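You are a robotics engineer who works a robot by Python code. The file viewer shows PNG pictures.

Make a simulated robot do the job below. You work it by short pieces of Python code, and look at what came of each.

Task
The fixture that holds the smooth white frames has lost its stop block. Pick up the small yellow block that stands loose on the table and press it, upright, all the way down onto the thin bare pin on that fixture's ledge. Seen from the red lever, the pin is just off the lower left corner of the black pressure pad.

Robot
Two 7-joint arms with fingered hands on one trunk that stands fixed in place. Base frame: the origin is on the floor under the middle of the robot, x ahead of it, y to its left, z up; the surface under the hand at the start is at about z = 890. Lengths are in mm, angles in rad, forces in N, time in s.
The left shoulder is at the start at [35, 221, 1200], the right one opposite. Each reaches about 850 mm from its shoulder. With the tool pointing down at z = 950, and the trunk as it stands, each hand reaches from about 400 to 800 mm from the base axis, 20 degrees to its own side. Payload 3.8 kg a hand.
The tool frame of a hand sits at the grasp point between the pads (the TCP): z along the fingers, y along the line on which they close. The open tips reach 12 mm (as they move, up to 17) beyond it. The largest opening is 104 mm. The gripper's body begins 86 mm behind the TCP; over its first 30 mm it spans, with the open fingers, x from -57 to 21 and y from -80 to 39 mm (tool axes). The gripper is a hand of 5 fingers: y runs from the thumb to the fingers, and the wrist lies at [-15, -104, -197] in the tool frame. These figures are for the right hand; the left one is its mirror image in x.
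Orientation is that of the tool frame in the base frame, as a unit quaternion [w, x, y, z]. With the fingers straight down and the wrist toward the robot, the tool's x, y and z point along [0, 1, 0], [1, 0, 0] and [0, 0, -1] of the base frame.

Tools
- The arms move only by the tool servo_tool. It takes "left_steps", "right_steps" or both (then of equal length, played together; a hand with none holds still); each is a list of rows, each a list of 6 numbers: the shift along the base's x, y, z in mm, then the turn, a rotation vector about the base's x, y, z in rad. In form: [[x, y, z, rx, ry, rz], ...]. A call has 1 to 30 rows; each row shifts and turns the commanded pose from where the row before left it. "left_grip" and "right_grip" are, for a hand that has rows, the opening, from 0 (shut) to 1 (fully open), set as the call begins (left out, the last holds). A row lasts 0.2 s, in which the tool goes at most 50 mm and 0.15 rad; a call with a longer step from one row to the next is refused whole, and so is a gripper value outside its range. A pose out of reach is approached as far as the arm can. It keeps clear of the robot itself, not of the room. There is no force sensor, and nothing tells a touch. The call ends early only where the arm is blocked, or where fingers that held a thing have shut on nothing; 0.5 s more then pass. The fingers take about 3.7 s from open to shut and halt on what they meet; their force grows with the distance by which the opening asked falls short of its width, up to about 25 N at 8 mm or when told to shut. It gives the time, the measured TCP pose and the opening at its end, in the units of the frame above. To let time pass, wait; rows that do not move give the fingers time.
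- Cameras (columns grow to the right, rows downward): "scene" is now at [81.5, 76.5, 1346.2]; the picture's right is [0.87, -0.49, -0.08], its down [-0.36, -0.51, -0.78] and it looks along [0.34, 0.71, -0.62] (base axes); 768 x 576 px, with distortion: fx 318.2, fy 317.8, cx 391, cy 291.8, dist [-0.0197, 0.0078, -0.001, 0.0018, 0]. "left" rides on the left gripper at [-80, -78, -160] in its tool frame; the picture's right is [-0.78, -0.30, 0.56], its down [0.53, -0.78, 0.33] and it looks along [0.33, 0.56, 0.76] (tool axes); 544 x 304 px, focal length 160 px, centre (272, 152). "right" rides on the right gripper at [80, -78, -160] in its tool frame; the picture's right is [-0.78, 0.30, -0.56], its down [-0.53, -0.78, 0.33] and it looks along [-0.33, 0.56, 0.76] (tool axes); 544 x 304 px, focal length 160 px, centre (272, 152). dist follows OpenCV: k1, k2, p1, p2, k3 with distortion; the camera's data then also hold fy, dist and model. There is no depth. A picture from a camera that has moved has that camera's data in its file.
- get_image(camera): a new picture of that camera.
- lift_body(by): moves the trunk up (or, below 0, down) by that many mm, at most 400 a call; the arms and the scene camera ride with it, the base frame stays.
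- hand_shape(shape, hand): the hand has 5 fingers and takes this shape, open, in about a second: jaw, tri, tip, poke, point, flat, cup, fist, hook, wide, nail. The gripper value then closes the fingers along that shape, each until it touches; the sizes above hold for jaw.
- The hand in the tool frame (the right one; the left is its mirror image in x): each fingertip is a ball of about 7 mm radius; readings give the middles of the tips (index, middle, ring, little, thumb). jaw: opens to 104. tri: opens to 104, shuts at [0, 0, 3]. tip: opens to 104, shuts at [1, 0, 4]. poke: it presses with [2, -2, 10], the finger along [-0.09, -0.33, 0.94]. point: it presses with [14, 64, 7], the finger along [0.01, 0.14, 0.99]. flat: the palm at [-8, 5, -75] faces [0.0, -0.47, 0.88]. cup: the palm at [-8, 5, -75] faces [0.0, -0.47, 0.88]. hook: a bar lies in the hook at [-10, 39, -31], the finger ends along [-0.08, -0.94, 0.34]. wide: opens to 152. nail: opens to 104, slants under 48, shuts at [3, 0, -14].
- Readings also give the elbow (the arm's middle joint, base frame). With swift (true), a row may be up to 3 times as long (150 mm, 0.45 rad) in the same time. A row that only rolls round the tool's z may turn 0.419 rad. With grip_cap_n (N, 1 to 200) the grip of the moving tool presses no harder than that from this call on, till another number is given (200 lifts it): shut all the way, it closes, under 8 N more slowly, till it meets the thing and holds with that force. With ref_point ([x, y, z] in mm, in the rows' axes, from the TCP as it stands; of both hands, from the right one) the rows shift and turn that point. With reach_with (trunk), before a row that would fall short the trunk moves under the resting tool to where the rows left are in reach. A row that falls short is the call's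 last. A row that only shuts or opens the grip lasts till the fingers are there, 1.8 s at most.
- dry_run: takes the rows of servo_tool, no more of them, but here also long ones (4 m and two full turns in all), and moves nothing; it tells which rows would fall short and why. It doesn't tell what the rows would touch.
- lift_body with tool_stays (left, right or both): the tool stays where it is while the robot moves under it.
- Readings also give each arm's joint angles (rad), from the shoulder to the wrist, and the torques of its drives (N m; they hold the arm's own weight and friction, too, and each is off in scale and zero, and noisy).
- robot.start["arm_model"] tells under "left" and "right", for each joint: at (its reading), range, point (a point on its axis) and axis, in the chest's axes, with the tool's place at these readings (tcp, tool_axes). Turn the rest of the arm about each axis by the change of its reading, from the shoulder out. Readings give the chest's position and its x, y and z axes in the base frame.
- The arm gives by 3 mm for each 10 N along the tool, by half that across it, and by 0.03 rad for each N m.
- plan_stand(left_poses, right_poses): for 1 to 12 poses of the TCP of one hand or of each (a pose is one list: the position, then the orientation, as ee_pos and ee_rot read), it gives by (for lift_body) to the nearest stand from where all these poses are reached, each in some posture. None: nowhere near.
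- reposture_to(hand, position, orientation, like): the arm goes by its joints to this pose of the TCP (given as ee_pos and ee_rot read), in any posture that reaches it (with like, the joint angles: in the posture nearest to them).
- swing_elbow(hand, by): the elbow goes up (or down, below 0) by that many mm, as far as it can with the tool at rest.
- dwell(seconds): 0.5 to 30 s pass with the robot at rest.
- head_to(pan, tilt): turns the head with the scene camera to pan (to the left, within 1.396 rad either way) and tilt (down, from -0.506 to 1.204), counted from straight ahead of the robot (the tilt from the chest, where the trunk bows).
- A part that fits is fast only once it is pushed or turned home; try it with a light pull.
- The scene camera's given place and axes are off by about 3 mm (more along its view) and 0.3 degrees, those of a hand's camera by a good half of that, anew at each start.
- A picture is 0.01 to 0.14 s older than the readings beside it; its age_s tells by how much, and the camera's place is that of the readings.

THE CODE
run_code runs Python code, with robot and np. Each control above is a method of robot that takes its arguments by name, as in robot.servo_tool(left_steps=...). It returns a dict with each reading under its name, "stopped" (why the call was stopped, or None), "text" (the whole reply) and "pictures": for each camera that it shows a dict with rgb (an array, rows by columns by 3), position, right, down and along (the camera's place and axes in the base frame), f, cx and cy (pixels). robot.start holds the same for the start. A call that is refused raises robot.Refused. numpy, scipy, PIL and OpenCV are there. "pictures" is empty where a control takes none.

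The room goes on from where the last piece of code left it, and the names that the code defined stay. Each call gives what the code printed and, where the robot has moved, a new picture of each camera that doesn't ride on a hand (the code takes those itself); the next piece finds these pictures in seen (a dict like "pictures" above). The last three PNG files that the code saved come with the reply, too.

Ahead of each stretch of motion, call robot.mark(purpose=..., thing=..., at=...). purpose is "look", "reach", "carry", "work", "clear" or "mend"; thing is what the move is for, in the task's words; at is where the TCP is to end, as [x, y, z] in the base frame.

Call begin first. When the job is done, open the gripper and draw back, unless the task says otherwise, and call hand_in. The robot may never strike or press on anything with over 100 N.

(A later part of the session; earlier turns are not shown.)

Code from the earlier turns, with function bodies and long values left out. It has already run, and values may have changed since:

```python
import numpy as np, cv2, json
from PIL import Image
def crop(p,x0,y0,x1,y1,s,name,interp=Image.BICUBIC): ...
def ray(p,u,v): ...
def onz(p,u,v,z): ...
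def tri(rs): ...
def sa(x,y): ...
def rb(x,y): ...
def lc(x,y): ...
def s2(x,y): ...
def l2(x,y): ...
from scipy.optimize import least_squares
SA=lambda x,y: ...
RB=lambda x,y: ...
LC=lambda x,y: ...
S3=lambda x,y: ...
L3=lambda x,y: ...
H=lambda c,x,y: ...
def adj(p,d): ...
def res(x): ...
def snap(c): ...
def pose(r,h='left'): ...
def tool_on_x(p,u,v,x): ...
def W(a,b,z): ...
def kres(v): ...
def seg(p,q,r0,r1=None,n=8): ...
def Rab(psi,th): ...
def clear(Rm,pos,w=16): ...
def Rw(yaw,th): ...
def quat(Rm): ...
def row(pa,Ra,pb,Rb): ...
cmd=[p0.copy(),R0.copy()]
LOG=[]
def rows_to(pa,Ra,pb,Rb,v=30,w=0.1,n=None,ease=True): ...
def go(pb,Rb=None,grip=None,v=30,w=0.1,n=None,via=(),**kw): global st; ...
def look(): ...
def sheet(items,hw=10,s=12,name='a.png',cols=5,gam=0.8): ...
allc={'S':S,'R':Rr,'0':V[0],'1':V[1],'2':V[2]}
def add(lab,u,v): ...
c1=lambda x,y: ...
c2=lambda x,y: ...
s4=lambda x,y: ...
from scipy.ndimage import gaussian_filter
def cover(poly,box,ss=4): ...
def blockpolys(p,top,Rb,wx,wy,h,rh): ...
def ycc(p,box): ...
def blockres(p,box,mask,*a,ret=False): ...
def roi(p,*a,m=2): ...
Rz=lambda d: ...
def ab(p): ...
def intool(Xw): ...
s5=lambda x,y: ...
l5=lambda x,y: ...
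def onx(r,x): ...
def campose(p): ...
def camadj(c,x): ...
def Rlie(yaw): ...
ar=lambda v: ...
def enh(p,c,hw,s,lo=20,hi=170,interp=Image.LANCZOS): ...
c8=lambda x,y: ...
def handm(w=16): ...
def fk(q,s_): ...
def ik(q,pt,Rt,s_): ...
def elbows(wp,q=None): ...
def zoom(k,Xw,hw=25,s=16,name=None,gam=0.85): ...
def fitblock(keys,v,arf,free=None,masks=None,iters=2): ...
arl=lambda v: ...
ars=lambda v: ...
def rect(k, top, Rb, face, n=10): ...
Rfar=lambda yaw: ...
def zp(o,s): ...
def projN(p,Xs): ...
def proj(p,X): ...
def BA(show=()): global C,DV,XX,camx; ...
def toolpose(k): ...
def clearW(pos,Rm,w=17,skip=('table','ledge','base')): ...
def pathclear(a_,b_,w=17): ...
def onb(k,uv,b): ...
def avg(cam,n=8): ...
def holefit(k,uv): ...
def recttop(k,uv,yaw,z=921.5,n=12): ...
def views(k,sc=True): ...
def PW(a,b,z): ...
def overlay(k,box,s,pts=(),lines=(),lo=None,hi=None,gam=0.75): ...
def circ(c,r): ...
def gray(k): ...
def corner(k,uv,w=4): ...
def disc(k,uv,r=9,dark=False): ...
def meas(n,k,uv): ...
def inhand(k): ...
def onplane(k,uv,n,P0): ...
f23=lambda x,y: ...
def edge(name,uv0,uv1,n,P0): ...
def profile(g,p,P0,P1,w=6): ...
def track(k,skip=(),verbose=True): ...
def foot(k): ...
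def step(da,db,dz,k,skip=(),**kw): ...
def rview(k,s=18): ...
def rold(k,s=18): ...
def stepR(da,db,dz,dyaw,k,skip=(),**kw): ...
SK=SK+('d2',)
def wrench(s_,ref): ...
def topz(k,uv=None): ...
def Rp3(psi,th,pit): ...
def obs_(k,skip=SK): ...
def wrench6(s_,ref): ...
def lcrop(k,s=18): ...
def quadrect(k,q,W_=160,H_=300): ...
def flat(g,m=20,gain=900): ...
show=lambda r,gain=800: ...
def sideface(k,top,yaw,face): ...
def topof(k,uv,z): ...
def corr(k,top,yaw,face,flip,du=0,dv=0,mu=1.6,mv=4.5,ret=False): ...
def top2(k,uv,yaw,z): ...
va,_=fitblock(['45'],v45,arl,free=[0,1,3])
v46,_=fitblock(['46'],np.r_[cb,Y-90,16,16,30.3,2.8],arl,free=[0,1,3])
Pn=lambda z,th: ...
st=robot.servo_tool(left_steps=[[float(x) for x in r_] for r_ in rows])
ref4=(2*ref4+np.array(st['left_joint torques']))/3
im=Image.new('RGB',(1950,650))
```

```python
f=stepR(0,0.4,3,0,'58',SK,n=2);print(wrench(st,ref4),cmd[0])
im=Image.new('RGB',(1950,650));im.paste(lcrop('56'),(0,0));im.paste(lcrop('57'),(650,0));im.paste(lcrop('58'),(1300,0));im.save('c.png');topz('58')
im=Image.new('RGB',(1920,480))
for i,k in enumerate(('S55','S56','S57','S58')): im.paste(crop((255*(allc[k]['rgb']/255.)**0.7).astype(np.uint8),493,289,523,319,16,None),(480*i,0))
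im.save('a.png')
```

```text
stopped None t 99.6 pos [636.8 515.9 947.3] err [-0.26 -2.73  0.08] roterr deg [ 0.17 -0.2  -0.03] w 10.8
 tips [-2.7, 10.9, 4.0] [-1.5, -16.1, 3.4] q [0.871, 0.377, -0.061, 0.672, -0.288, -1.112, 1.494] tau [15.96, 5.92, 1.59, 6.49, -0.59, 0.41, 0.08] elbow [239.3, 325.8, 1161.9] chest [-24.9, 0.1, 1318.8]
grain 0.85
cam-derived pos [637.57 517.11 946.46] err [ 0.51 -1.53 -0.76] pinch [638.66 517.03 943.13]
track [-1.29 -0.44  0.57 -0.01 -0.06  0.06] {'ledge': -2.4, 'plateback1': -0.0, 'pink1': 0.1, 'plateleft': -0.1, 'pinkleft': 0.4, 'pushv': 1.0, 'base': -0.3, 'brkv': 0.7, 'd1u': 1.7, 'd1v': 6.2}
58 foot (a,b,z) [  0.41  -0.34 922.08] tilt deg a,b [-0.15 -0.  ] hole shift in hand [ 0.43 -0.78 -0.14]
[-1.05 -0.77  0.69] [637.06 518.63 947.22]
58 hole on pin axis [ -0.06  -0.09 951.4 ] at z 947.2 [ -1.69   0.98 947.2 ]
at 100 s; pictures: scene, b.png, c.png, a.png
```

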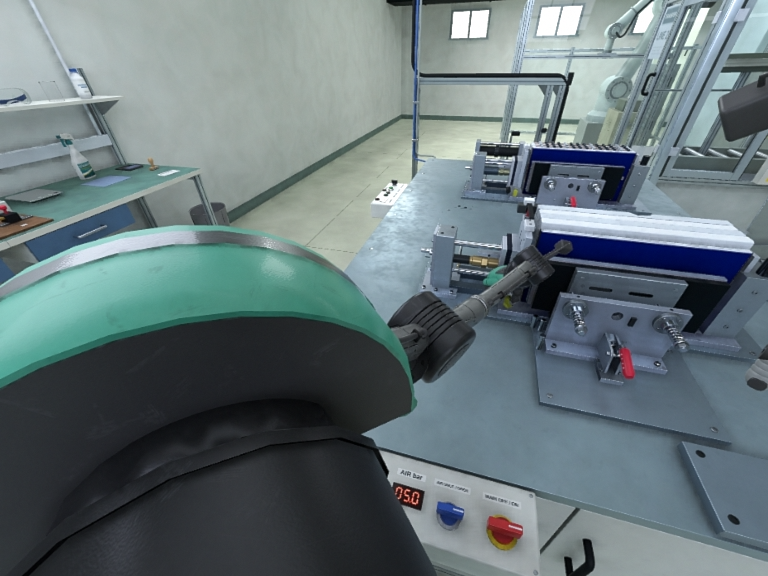

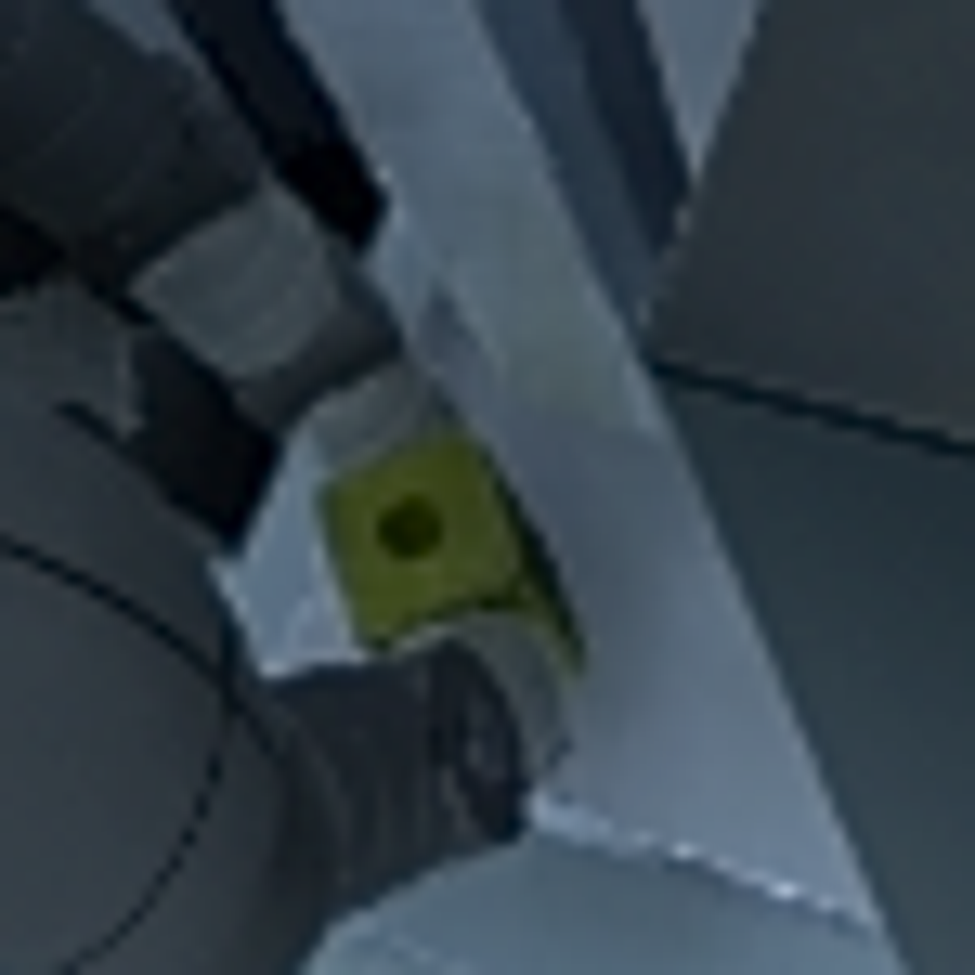

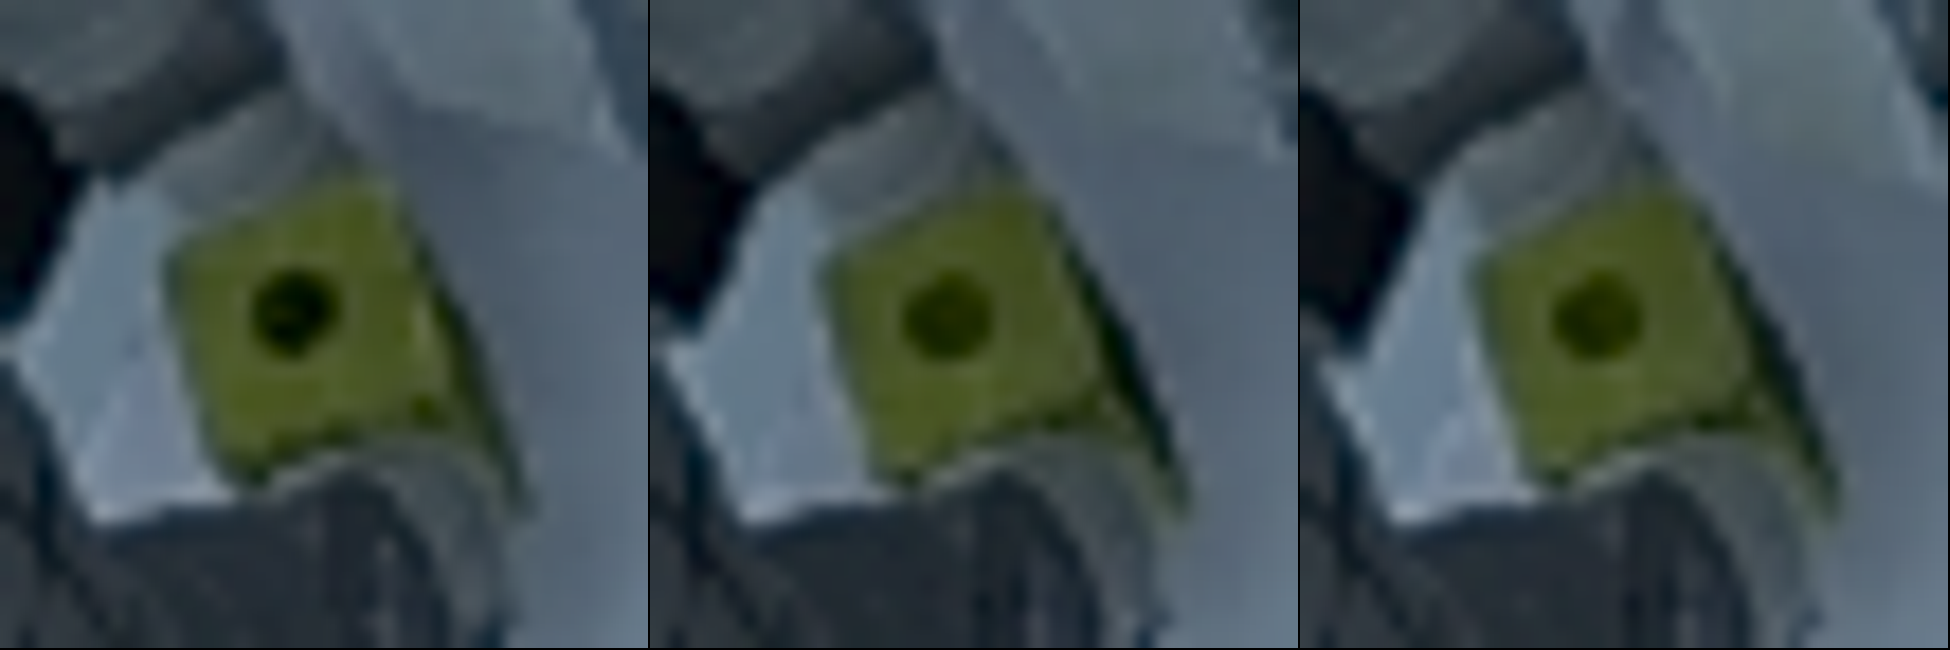

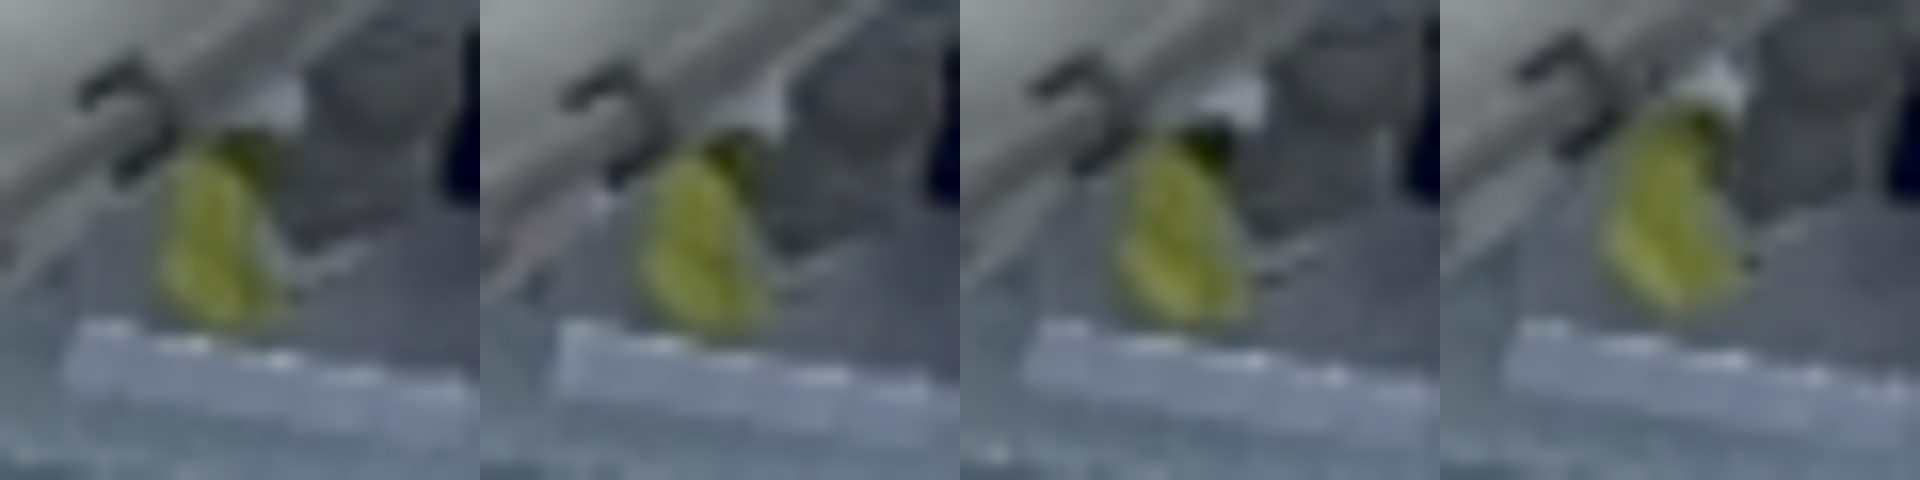

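```python
def enhc(p,c,hw=16,s=12):
    u,v=np.round(c).astype(int);a=p['rgb'][max(0,v-hw):v+hw,max(0,u-hw):u+hw].astype(float)
    g=a@[.3,.59,.11];m=(a[...,1]-a[...,2])>35
    hi=np.percentile(g[m],85) if m.sum()>3 else g.mean()
    o=np.clip(128+(g/hi-0.95)*450,0,255).astype(np.uint8)
    return Image.fromarray(o).resize((o.shape[1]*s,o.shape[0]*s),Image.BICUBIC)
def ycen(p,box=None):
    a=p['rgb'].astype(float);m=((a[...,1]-a[...,2])>30)&((a[...,0]-a[...,2])>15)&(a[...,1]>a[...,0])
    if box: mm=np.zeros_like(m);mm[box[1]:box[3],box[0]:box[2]]=1;m&=mm
    yy,xx=np.nonzero(m);return np.array([np.median(xx),np.median(yy)]) if len(xx) else np.array([277,181.])
ks=['1','2','3','4','5','6','7','18','19','20','21','22','50','51','52']
im=Image.new('L',(384*5,384*3))
for i,k in enumerate(ks): im.paste(enhc(allc[k],ycen(allc[k],(230,150,350,260))),(384*(i%5),384*(i//5)))
im.save('a.png')
```

```text
at 100 s; pictures: a.png
```

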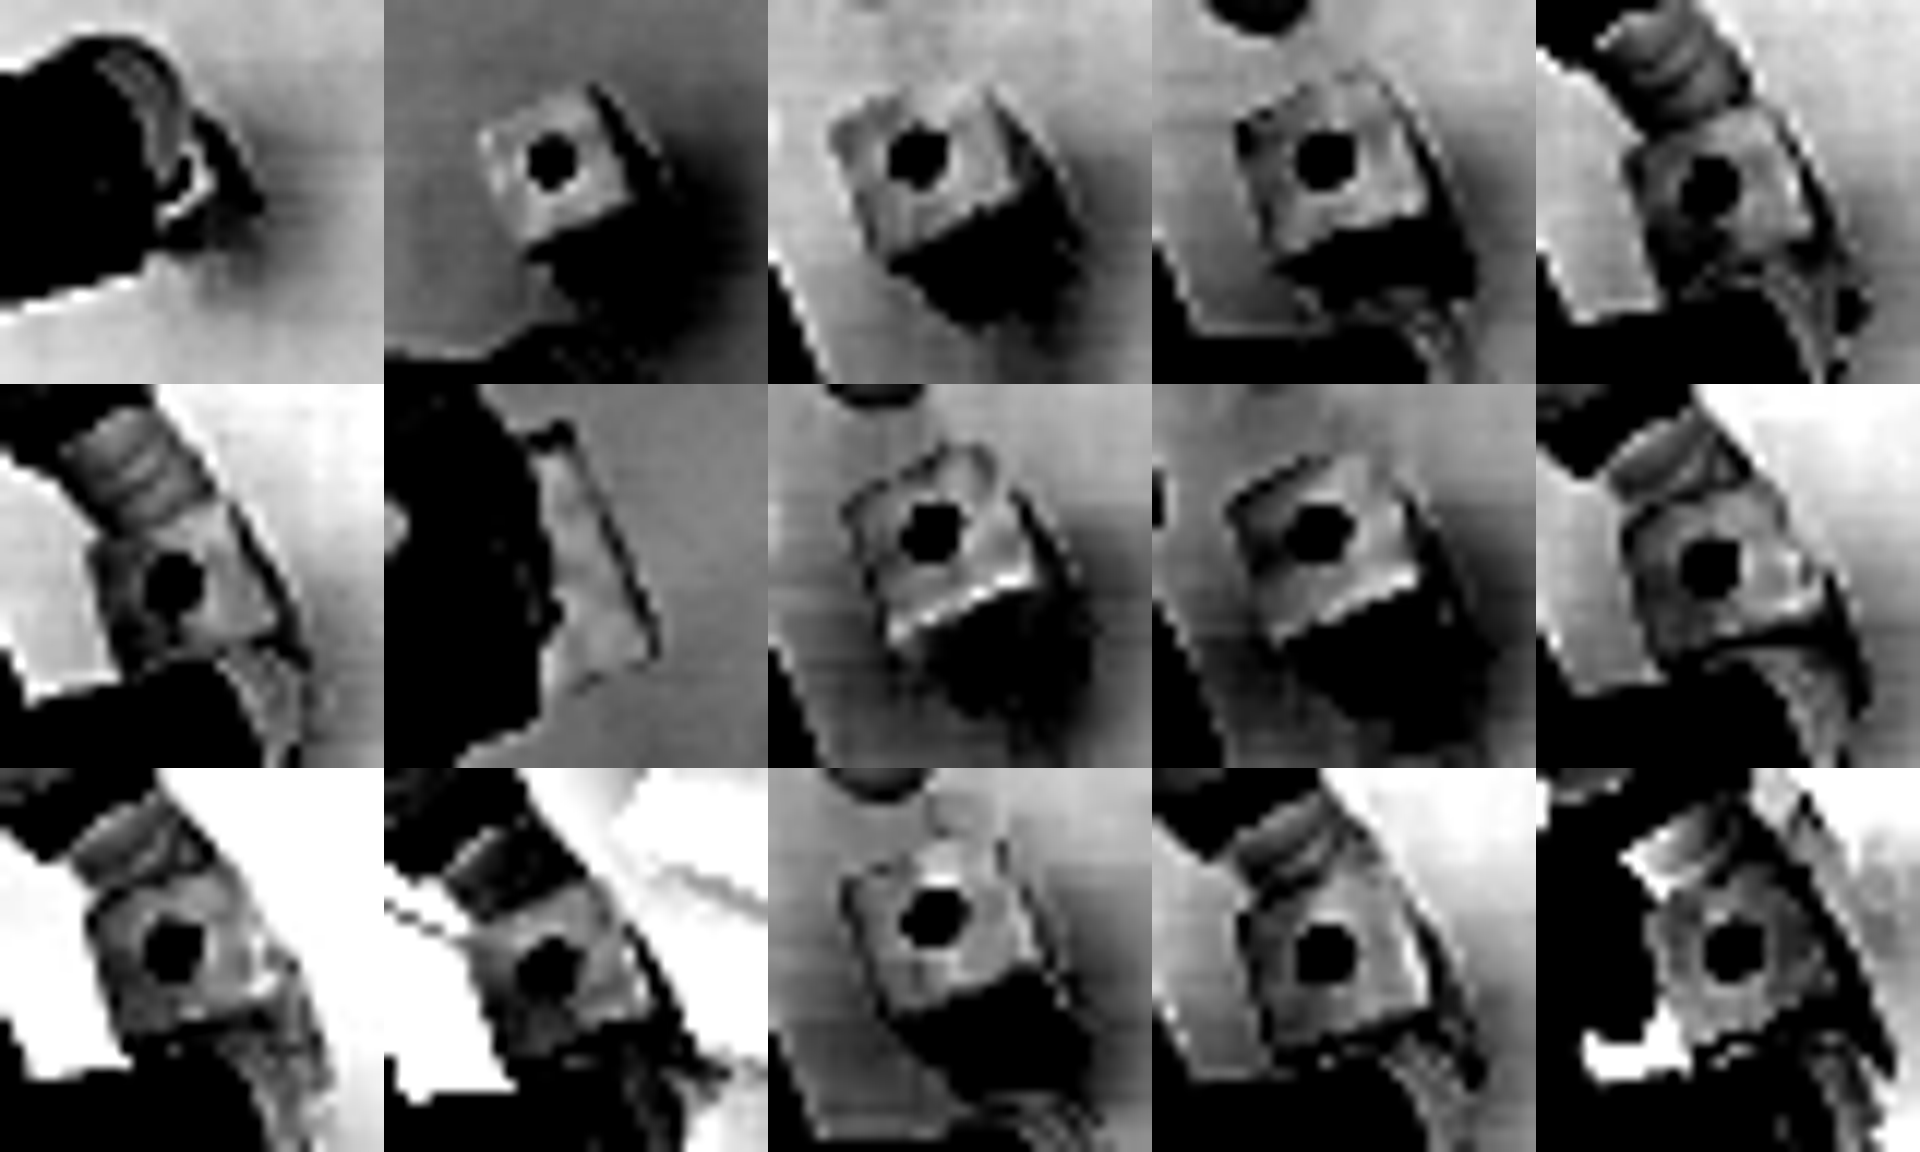

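```python
def faceimg(p,cen,nrm,upv,n=10,ch=None):
    rt=np.cross(upv,nrm);U,Vv=np.meshgrid((np.arange(16*n)+.5)/n-8,15-(np.arange(30*n)+.5)/n)
    X_=cen+8*nrm+U.ravel()[:,None]*rt+Vv.ravel()[:,None]*upv
    q=projN(p,X_).reshape(*U.shape,2).astype(np.float32)-.5
    g=(p['rgb'].astype(np.float32)@np.float32([.299,.587,.114])) if ch is None else p['rgb'][...,ch].astype(np.float32)
    return cv2.remap(g,q[...,0],q[...,1],cv2.INTER_CUBIC)
FI={}
dirv=lambda a:np.array([np.cos(np.radians(a)),np.sin(np.radians(a)),0]);Z=np.array([0,0,1.])
# lying, first time: up (end 1) = near end
for k in ('11','12'):
    c_=onz(C[k],*ycen(allc[k],(230,130,350,260)),903);v_,_=fitblock([k],np.r_[c_[:2],899,-4,16,16,30.3,2.8],arl,free=[0,1,3]);print(k,v_)
    FI['F+'+k]=faceimg(C[k],v_[:3],Z,-dirv(v_[3]));FI['T'+k]=faceimg(C[k],v_[:3],dirv(v_[3]-90),-dirv(v_[3]))
for k in ('46','47'):
    v_,_=fitblock([k],v46,arl,free=[0,1,3]);print(k,v_)
    FI['F-'+k]=faceimg(C[k],v_[:3],Z,dirv(v_[3]))
    if k=='46':FI['T'+k]=faceimg(C[k],v_[:3],dirv(v_[3]-90),dirv(v_[3]))
for k in ('R45','R46','R47'):
    C[k]=camadj(k,camx);v_,_=fitblock([k],va,arl,free=[0,1,3]);print(k,v_);FI['F-'+k]=faceimg(C[k],v_[:3],Z,-dirv(v_[3]))
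FI['T45']=faceimg(C['45'],va[:3],dirv(221.6),dirv(-48.4))
ST={}
for k,yw,sg in (('2',25,1),('3',25,1),('4',25,1),('18',41,1),('19',41,1),('50',41,-1)):
    h=holefit(k,ycen(allc[k],(230,150,350,260))+[-2.5,-3.5])[0];t_=onz(C[k],*h,921.3)
    v_,_=fitblock([k],np.r_[t_,yw,16,16,30.3,2.8],ars,free=[0,1,3]);print(k,v_);ST[k]=v_
    FI[('O' if yw==25 else 'T')+k]=faceimg(C[k],v_[:3]-15.15*Z,dirv(v_[3]+180),sg*Z)
from PIL import ImageDraw
def lab(a,t):
    i=Image.fromarray(a).convert('RGB');ImageDraw.Draw(i).text((8,8),t,fill='red');return np.array(i)
ns=sorted(FI);tiles=[lab(show(flat(FI[n],40),900),n) for n in ns]
while len(tiles)%8: tiles.append(tiles[0]*0)
Image.fromarray(np.vstack([np.hstack(tiles[i:i+8]) for i in range(0,len(tiles),8)])).save('a.png')
```

```text
11 [493.89 450.03 899.    -5.55  16.    16.    30.3    2.8 ]
12 [494.26 447.8  899.    -6.5   16.    16.    30.3    2.8 ]
46 [436.46 488.34 899.   -49.85  16.    16.    30.3    2.8 ]
47 [435.68 487.29 899.   -49.87  16.    16.    30.3    2.8 ]
R45 [434.95 487.38 899.   133.25  16.    16.    30.3    2.8 ]
R46 [435.41 487.1  899.   129.41  16.    16.    30.3    2.8 ]
R47 [435.25 487.44 899.   129.12  16.    16.    30.3    2.8 ]
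2 [262.41 458.48 921.3   26.69  16.    16.    30.3    2.8 ]
3 [262.26 458.4  921.3   27.07  16.    16.    30.3    2.8 ]
4 [262.55 458.41 921.3   24.97  16.    16.    30.3    2.8 ]
18 [438.73 488.23 921.3   41.57  16.    16.    30.3    2.8 ]
19 [438.11 487.36 921.3   40.34  16.    16.    30.3    2.8 ]
50 [437.33 486.09 921.3   40.59  16.    16.    30.3    2.8 ]
at 100 s; pictures: a.png
```

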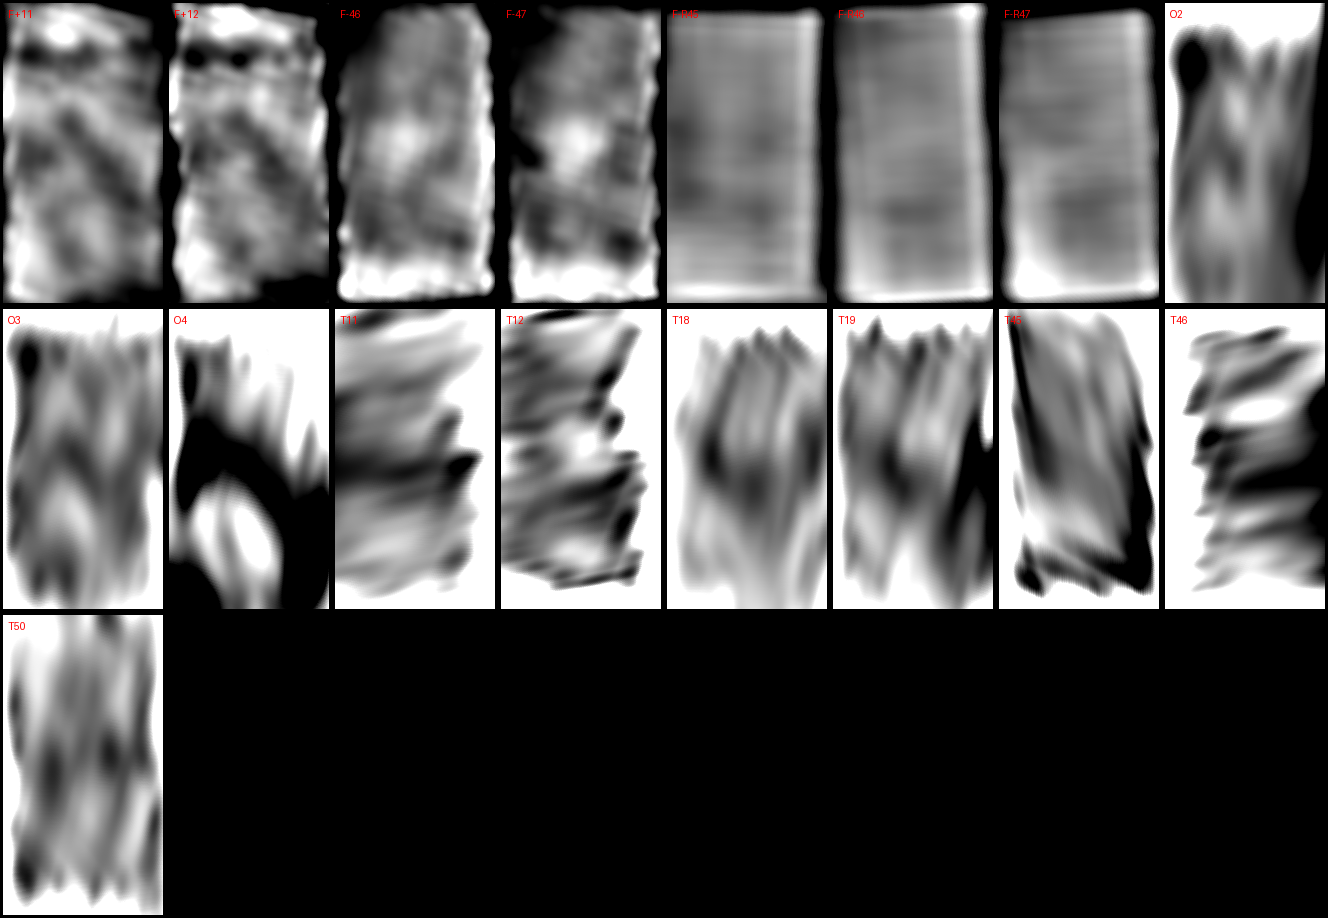

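```python
def sidec(k,v_,s=22,hw=13,gain=900):
    cen=v_[:3]-15*Z+8*dirv(v_[3]+180);u,v=np.round(proj(C[k],cen)).astype(int)
    g=(allc[k]['rgb'].astype(float)@[.299,.587,.114]);m=g[v-1:v+2,u-2:u+3].mean()
    o=np.clip(128+(g[v-hw:v+hw,u-hw:u+hw]/m-1)*gain,0,255).astype(np.uint8);print(k,u,v,m)
    return lab(np.array(Image.fromarray(o).resize((2*hw*s,2*hw*s),Image.NEAREST)),k)
Image.fromarray(np.vstack([np.hstack([sidec(k,ST[k]) for k in r_]) for r_ in (('2','3','4'),('18','19','50'))])).save('a.png')
def anyc(k,uv,s=15,hw=19,gain=900):
    u,v=np.round(uv).astype(int)
    g=(allc[k]['rgb'].astype(float)@[.299,.587,.114]);m=g[v-2:v+3,u-2:u+3].mean()
    o=np.clip(128+(g[v-hw:v+hw,u-hw:u+hw]/m-1)*gain,0,255).astype(np.uint8);print(k,u,v,m)
    return lab(np.array(Image.fromarray(o).resize((2*hw*s,2*hw*s),Image.NEAREST)),k)
Image.fromarray(np.vstack([np.hstack([anyc(k,ycen(allc[k],(230,130,350,260)),12,19,700) for k in r_]) for r_ in (('11','12','13','14'),('15','16','17','45'),('46','47','48','49'))])).save('b.png')
fr=np.array([robot.get_image(camera='left')['pictures']['left']['rgb'] for _ in range(6)]).astype(float)@[.299,.587,.114]
print(fr.mean((1,2)));fn_=fr/fr[:,160:200,255:300].mean((1,2))[:,None,None]*fr[:,160:200,255:300].mean();print(fn_[:,175:187,271:284].std(0).mean())
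```

```text
2 290 194 83.15633333333332
3 281 189 65.95486666666667
4 282 192 55.59619999999998
18 281 188 59.867200000000004
19 280 191 54.66173333333334
50 282 190 54.110066666666654
11 286 187 105.55872000000001
12 276 182 91.74864
13 273 180 82.50036
14 273 180 81.9764
15 279 179 39.82111999999999
16 266 188 35.07192
17 271 188 45.46864000000001
45 280 181 74.53031999999999
46 277 183 107.1522
47 276 181 100.40164
48 281 179 38.0982
49 274 181 32.37316
[59.42 68.17 61.92 64.79 60.58 57.78]
0.609279184898254
at 100 s; pictures: a.png, b.png
```

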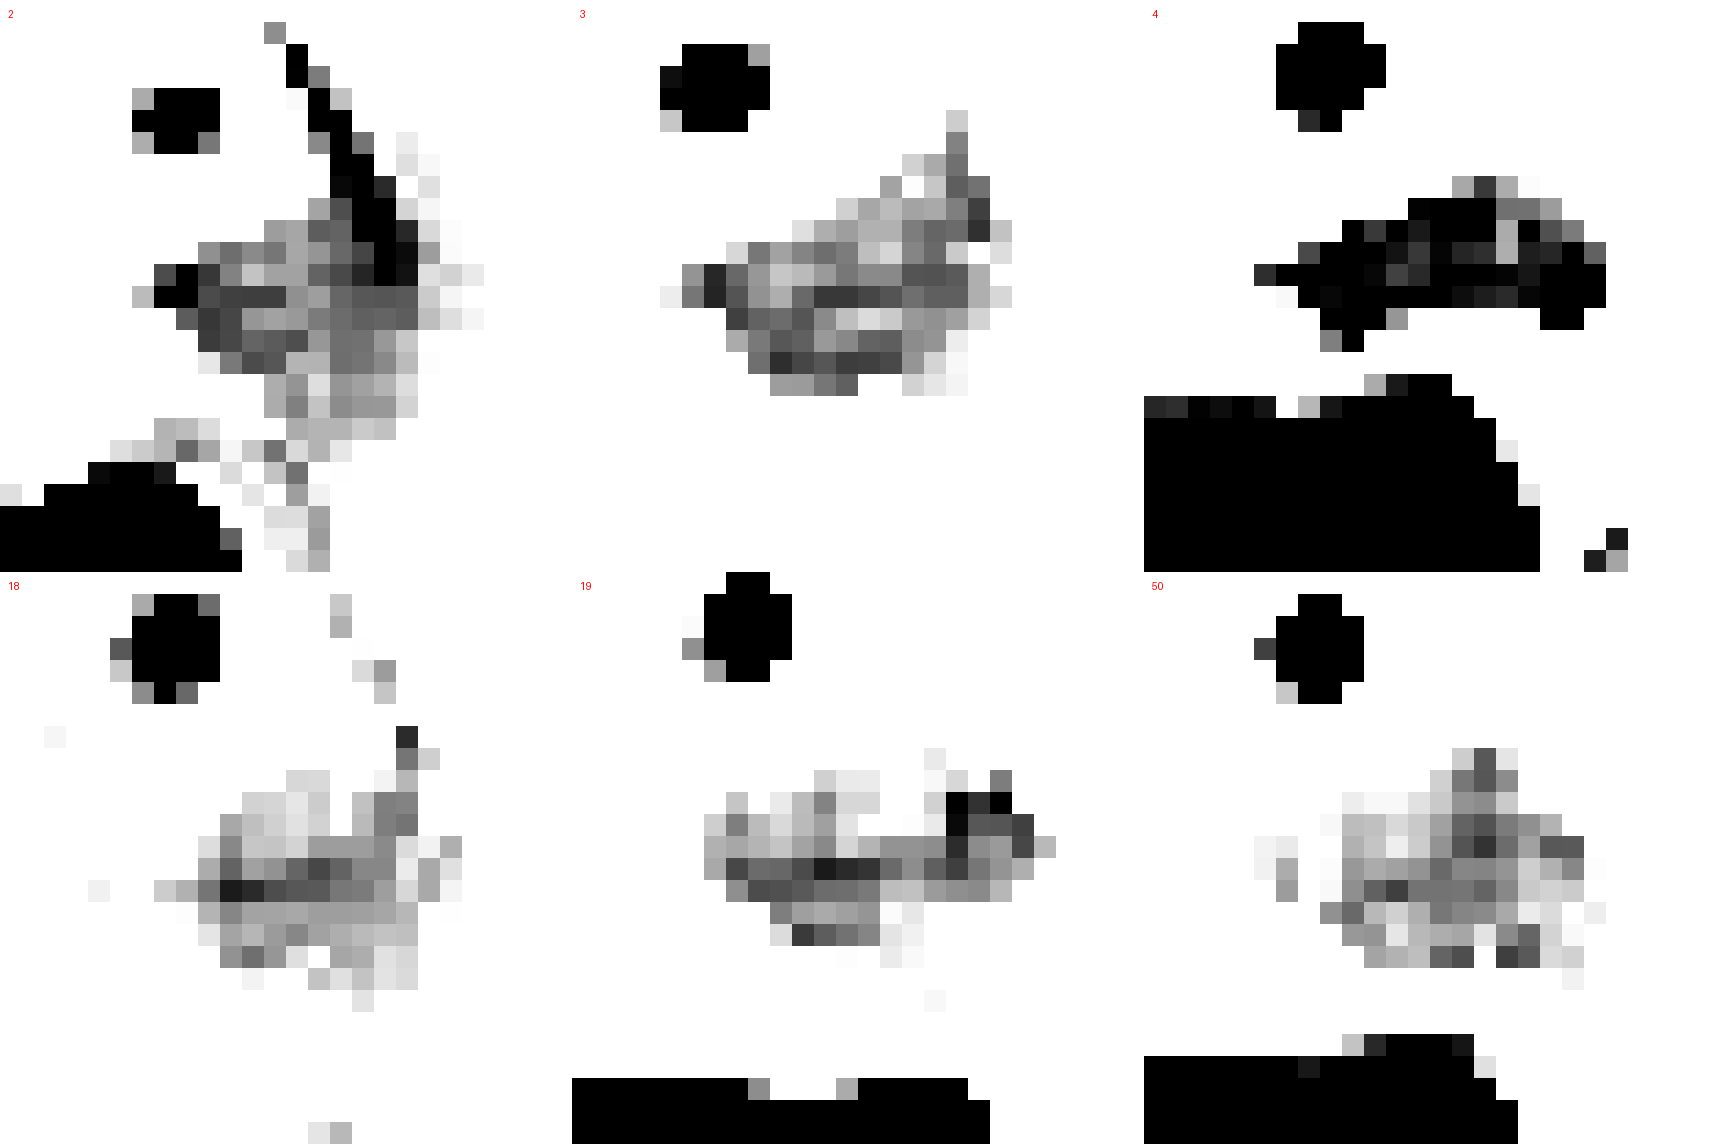

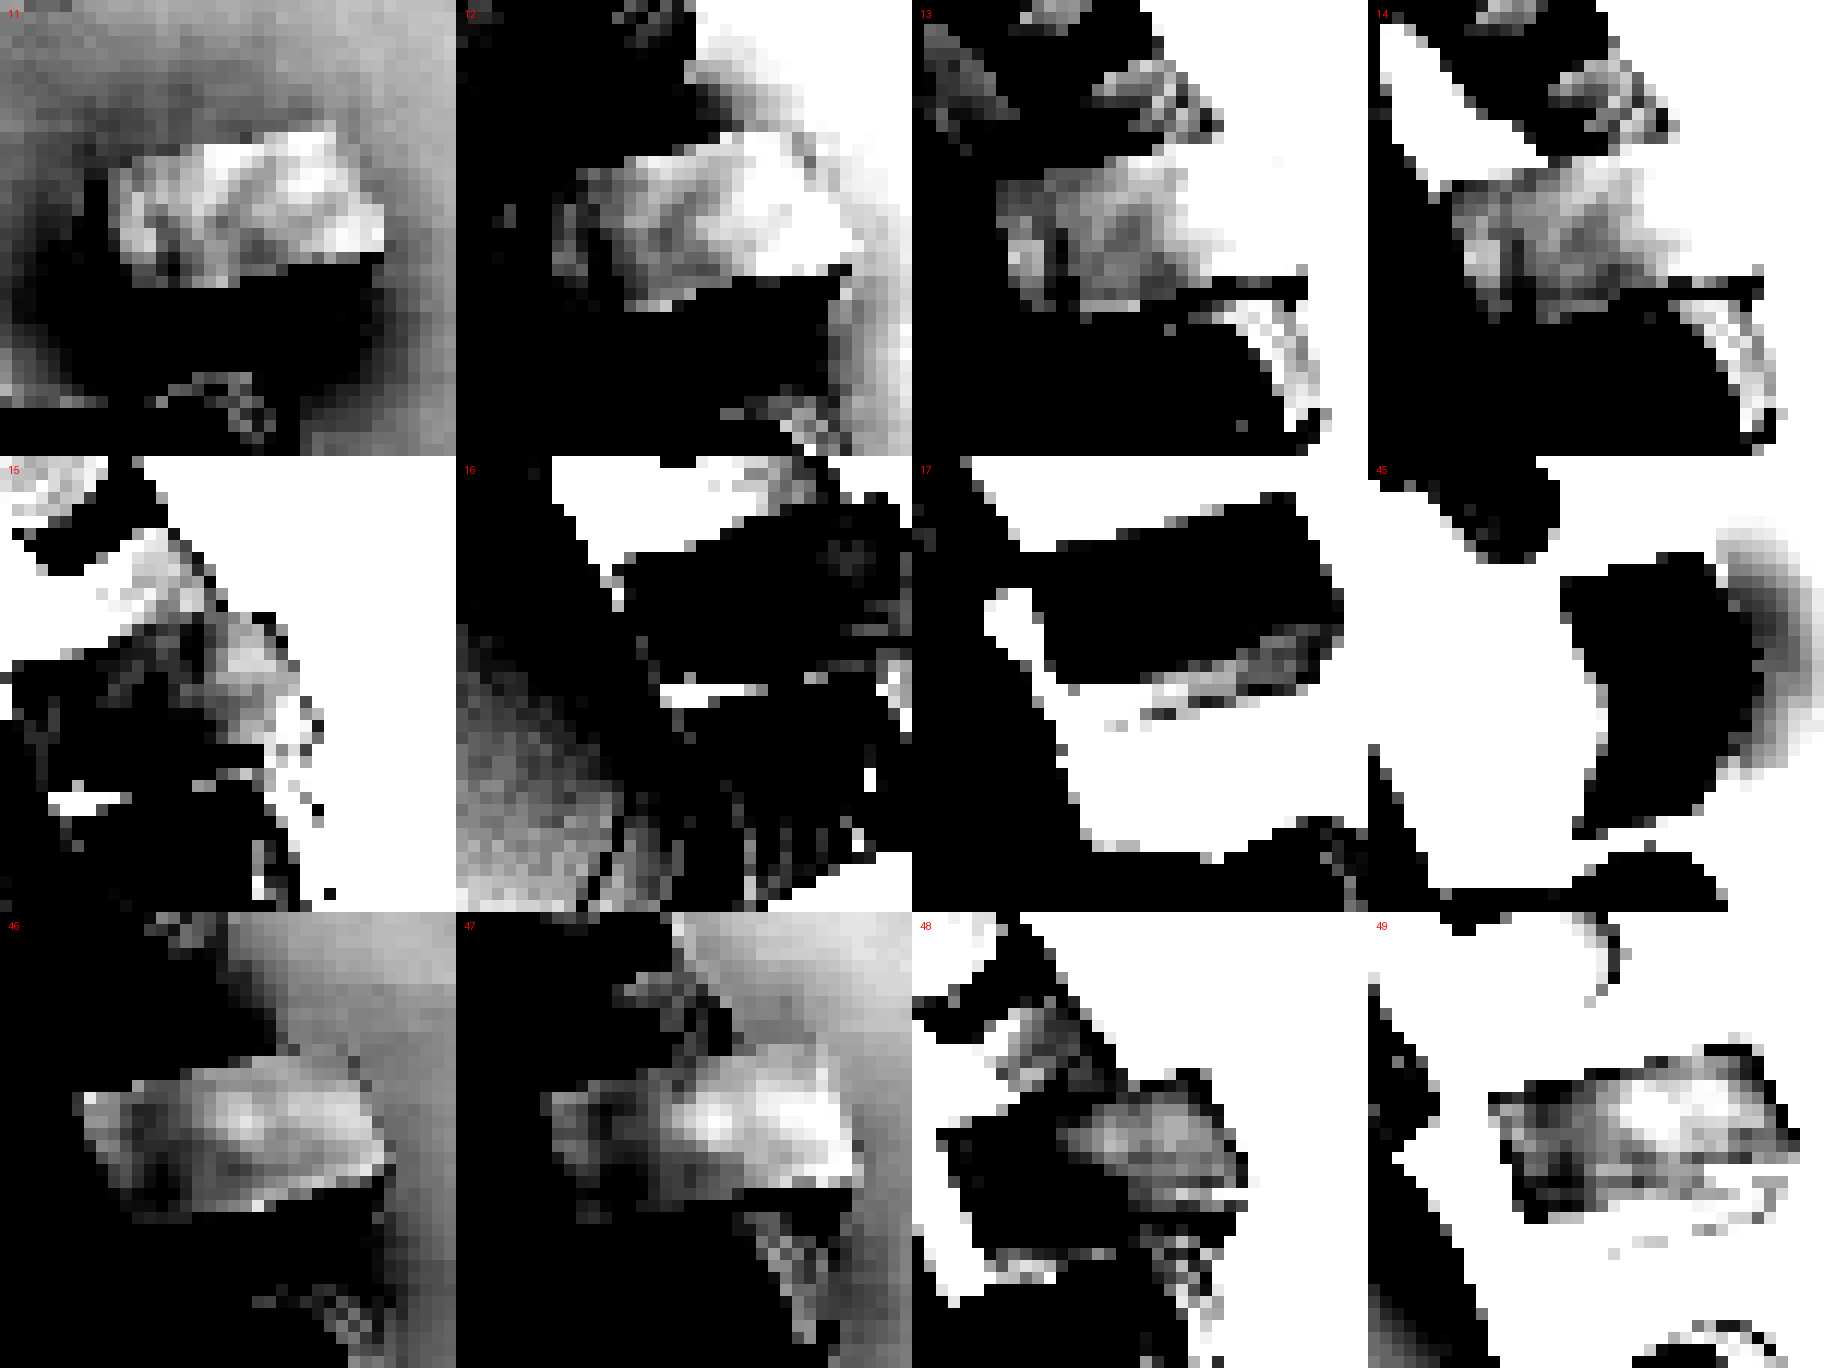

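```python
def lum(k): return allc[k]['rgb'].astype(float)@[.299,.587,.114]
def facepix(k,P0,nrm,e1,e2,hw=22,ss=1):
    p=C[k];c=proj(p,P0).astype(int)
    gx,gy=np.meshgrid(c[0]-hw+(np.arange(2*hw*ss)+.5)/ss,c[1]-hw+(np.arange(2*hw*ss)+.5)/ss)
    d=p['along']+((gx-p['cx'])/p['f'])[...,None]*p['right']+((gy-p['cy'])/p['f'])[...,None]*p['down']
    Xw=p['position']+d*(((P0-p['position'])@nrm)/(d@nrm))[...,None]-P0
    return Xw@e1,Xw@e2,lum(k)[c[1]-hw:c[1]+hw,c[0]-hw:c[0]+hw]
TP={}
def toppose(k):
    if k in ST: return ST[k]
    pp,Rm=toolpose(k);yw=np.degrees(np.arctan2(Rm[1,1],Rm[0,1]))
    if k in('5','6'):
        h=holefit(k,ycen(allc[k],(230,150,350,260))+[-1.5,-0.5])[0];t_=onz(C[k],*h,921.3)
    elif k in ('34','39','42'): t_=onz(C[k],*holefit(k,proj(C[k],PW(0,0,947)))[0],947.3)
    else: t_=pp+Rm@inhand(k)
    v_,_=fitblock([k],np.r_[t_,yw,16,16,30.3,2.8],ars,free=[3],iters=1);return v_
sets={'orig':['2','3','4','5','6'],'e1':['18','19','20','21','22','23','24','31','32','34','39','42'],'e2':['50','51','52','53','54','55','56','57','58']}
rowsI=[]
TR={}
for n,ks in sets.items():
    t=[]
    for k in ks:
        TP[k]=v_=toppose(k);u,v,g=facepix(k,v_[:3],Z,dirv(v_[3]-90),dirv(v_[3]+180))
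        r=np.hypot(u,v);e=np.maximum(abs(u),abs(v));ok=(r>3.9)&(e<6.9)
        M=np.c_[np.ones(ok.sum()),u[ok],v[ok],np.exp(-(r[ok]-3.9)/0.5),np.exp(-((r[ok]-4.4)/1)**2)];y=np.log(g[ok]);y=y-M@np.linalg.lstsq(M,y,rcond=None)[0]
        TR[k]=(u[ok],v[ok],y)
    print(n,[(k,round(TP[k][3],1),round(TR[k][2].std(),3)) for k in ks])
def splat(ks,sg=0.7,n=9):
    U,Vv=np.meshgrid((np.arange(16*n)+.5)/n-8,(np.arange(16*n)+.5)/n-8);u,v,y=[np.concatenate([TR[k][i] for k in ks]) for i in range(3)]
    w=np.exp(-((U[...,None]-u)**2+(Vv[...,None]-v)**2)/2/sg**2);return (w@y)/(w.sum(-1)+0.15*len(ks))
for n,ks in sets.items():
    t=[lab(show(splat(ks),1800),n)]+[lab(show(splat([k]),1500),k) for k in ks]
    while len(t)<13:t.append(t[0]*0)
    rowsI.append(np.hstack(t))
Image.fromarray(np.vstack(rowsI)).save('a.png')
o=splat(sets['orig'])
for n in('e1','e2'): print(n,[round(np.corrcoef(o.ravel(),np.rot90(splat(sets[n]),r_).ravel())[0,1],2) for r_ in range(4)])
```

```text
orig [('2', np.float64(26.7), np.float64(0.046)), ('3', np.float64(27.1), np.float64(0.049)), ('4', np.float64(25.0), np.float64(0.053)), ('5', np.float64(21.3), np.float64(0.066)), ('6', np.float64(13.3), np.float64(0.066))]
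e1 [('18', np.float64(41.6), np.float64(0.057)), ('19', np.float64(40.3), np.float64(0.062)), ('20', np.float64(37.8), np.float64(0.058)), ('21', np.float64(34.9), np.float64(0.055)), ('22', np.float64(93.6), np.float64(0.063)), ('23', np.float64(92.9), np.float64(0.074)), ('24', np.float64(93.8), np.float64(0.088)), ('31', np.float64(88.4), np.float64(0.096)), ('32', np.float64(87.1), np.float64(0.089)), ('34', np.float64(89.6), np.float64(0.104)), ('39', np.float64(88.1), np.float64(0.101)), ('42', np.float64(90.2), np.float64(0.1))]
e2 [('50', np.float64(40.6), np.float64(0.054)), ('51', np.float64(37.8), np.float64(0.052)), ('52', np.float64(86.6), np.float64(0.064)), ('53', np.float64(85.3), np.float64(0.053)), ('54', np.float64(85.9), np.float64(0.06)), ('55', np.float64(84.0), np.float64(0.066)), ('56', np.float64(83.7), np.float64(0.065)), ('57', np.float64(87.0), np.float64(0.071)), ('58', np.float64(87.1), np.float64(0.072))]
e1 [np.float64(-0.04), np.float64(0.01), np.float64(0.52), np.float64(-0.22)]
e2 [np.float64(0.23), np.float64(-0.05), np.float64(-0.2), np.float64(-0.24)]
at 100 s; pictures: a.png
```

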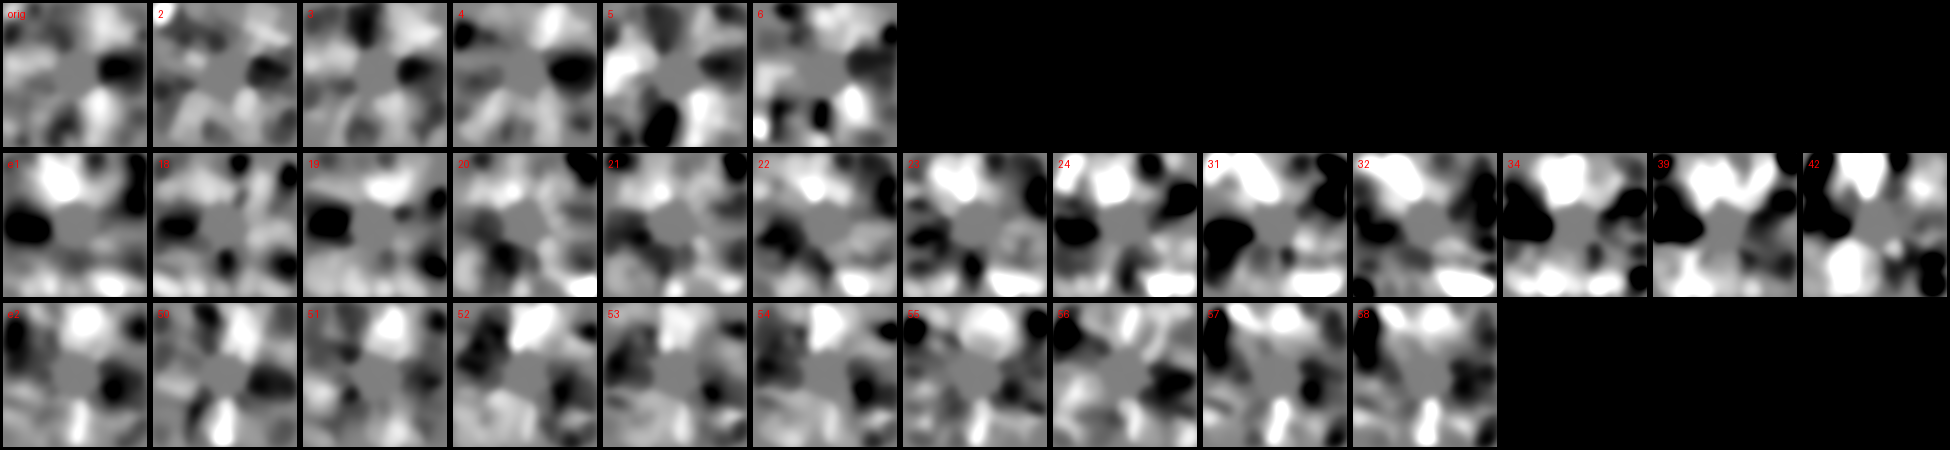

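```python
from scipy.special import erf
# edge profile on the long blue/grey plate edge
k='52';g=lum(k);xs=np.arange(340,480);pts=[]
ys0=np.array([100+np.argmax(np.diff(g[100:145,x])) for x in xs]);co=np.polyfit(xs,ys0+.5,1)
ds=[];vs_=[]
for x in xs:
    y0=np.polyval(co,x);yy=np.arange(int(y0)-8,int(y0)+9);lo=g[yy[:2],x].mean();hi=g[yy[-2:],x].mean();ds+=list((yy-y0)/np.hypot(1,co[0]));vs_+=list((g[yy,x]-lo)/(hi-lo))
ds=np.array(ds);vs_=np.array(vs_)
E=lambda d,s:.5+.5*erf(d/s/2**.5)
mod=lambda p,d:E(d-p[0],p[1])*(1+p[2])-p[2]*E(d-p[0],np.hypot(p[1],p[3]))
s_=least_squares(lambda p:mod(p,ds)-vs_,[0,.5,.6,1.2]);print(s_.x,np.std(s_.fun),lo,hi)
for d in np.arange(-5,5.1,.5): print(d,vs_[abs(ds-d)<.12].mean().round(3),mod(s_.x,d).round(3),end=' | ')
def unsharp_inv(g,kk,sg):
    o=g.copy()
    for _ in range(30): o=(g+kk*gaussian_filter(o,sg))/(1+kk)
    return o
KK,SGM=s_.x[2],abs(s_.x[3])
LU={}
def lumu(k):
    if k not in LU: LU[k]=unsharp_inv(lum(k),KK,SGM)
    return LU[k]
def topc(k,s=16,hw=11,gain=700):
    u,v=np.round(proj(C[k],TP[k][:3])).astype(int);g=lumu(k)[v-hw:v+hw,u-hw:u+hw];m=np.median(g[hw-5:hw+5,hw-5:hw+5])
    o=np.clip(128+(g/m-1)*gain,0,255).astype(np.uint8)
    return lab(np.array(Image.fromarray(o).resize((2*hw*s,2*hw*s),Image.NEAREST)),k)
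Image.fromarray(np.vstack([np.hstack([topc(k) for k in r_]) for r_ in (('2','3','4','5','6'),('18','19','20','21','22'),('50','51','52','55','57'))])).save('a.png')
```

```text
[-0.08  0.59 31.95  0.08] 0.03045849822605758 4.239 107.1265
-5.0 -0.004 -0.0 | -4.5 -0.004 -0.0 | -4.0 -0.005 -0.0 | -3.5 -0.005 -0.0 | -3.0 -0.007 -0.0 | -2.5 -0.007 -0.0 | -2.0 -0.015 -0.001 | -1.5 -0.024 -0.007 | -1.0 0.017 0.009 | -0.5 0.204 0.18 | 0.0 0.457 0.569 | 0.5 0.987 0.902 | 1.0 1.029 1.004 | 1.5 0.978 1.005 | 2.0 0.985 1.001 | 2.5 0.954 1.0 | 3.0 0.971 1.0 | 3.5 0.957 1.0 | 4.0 0.976 1.0 | 4.5 0.963 1.0 | 5.0 0.983 1.0 |
at 100 s; pictures: a.png
```

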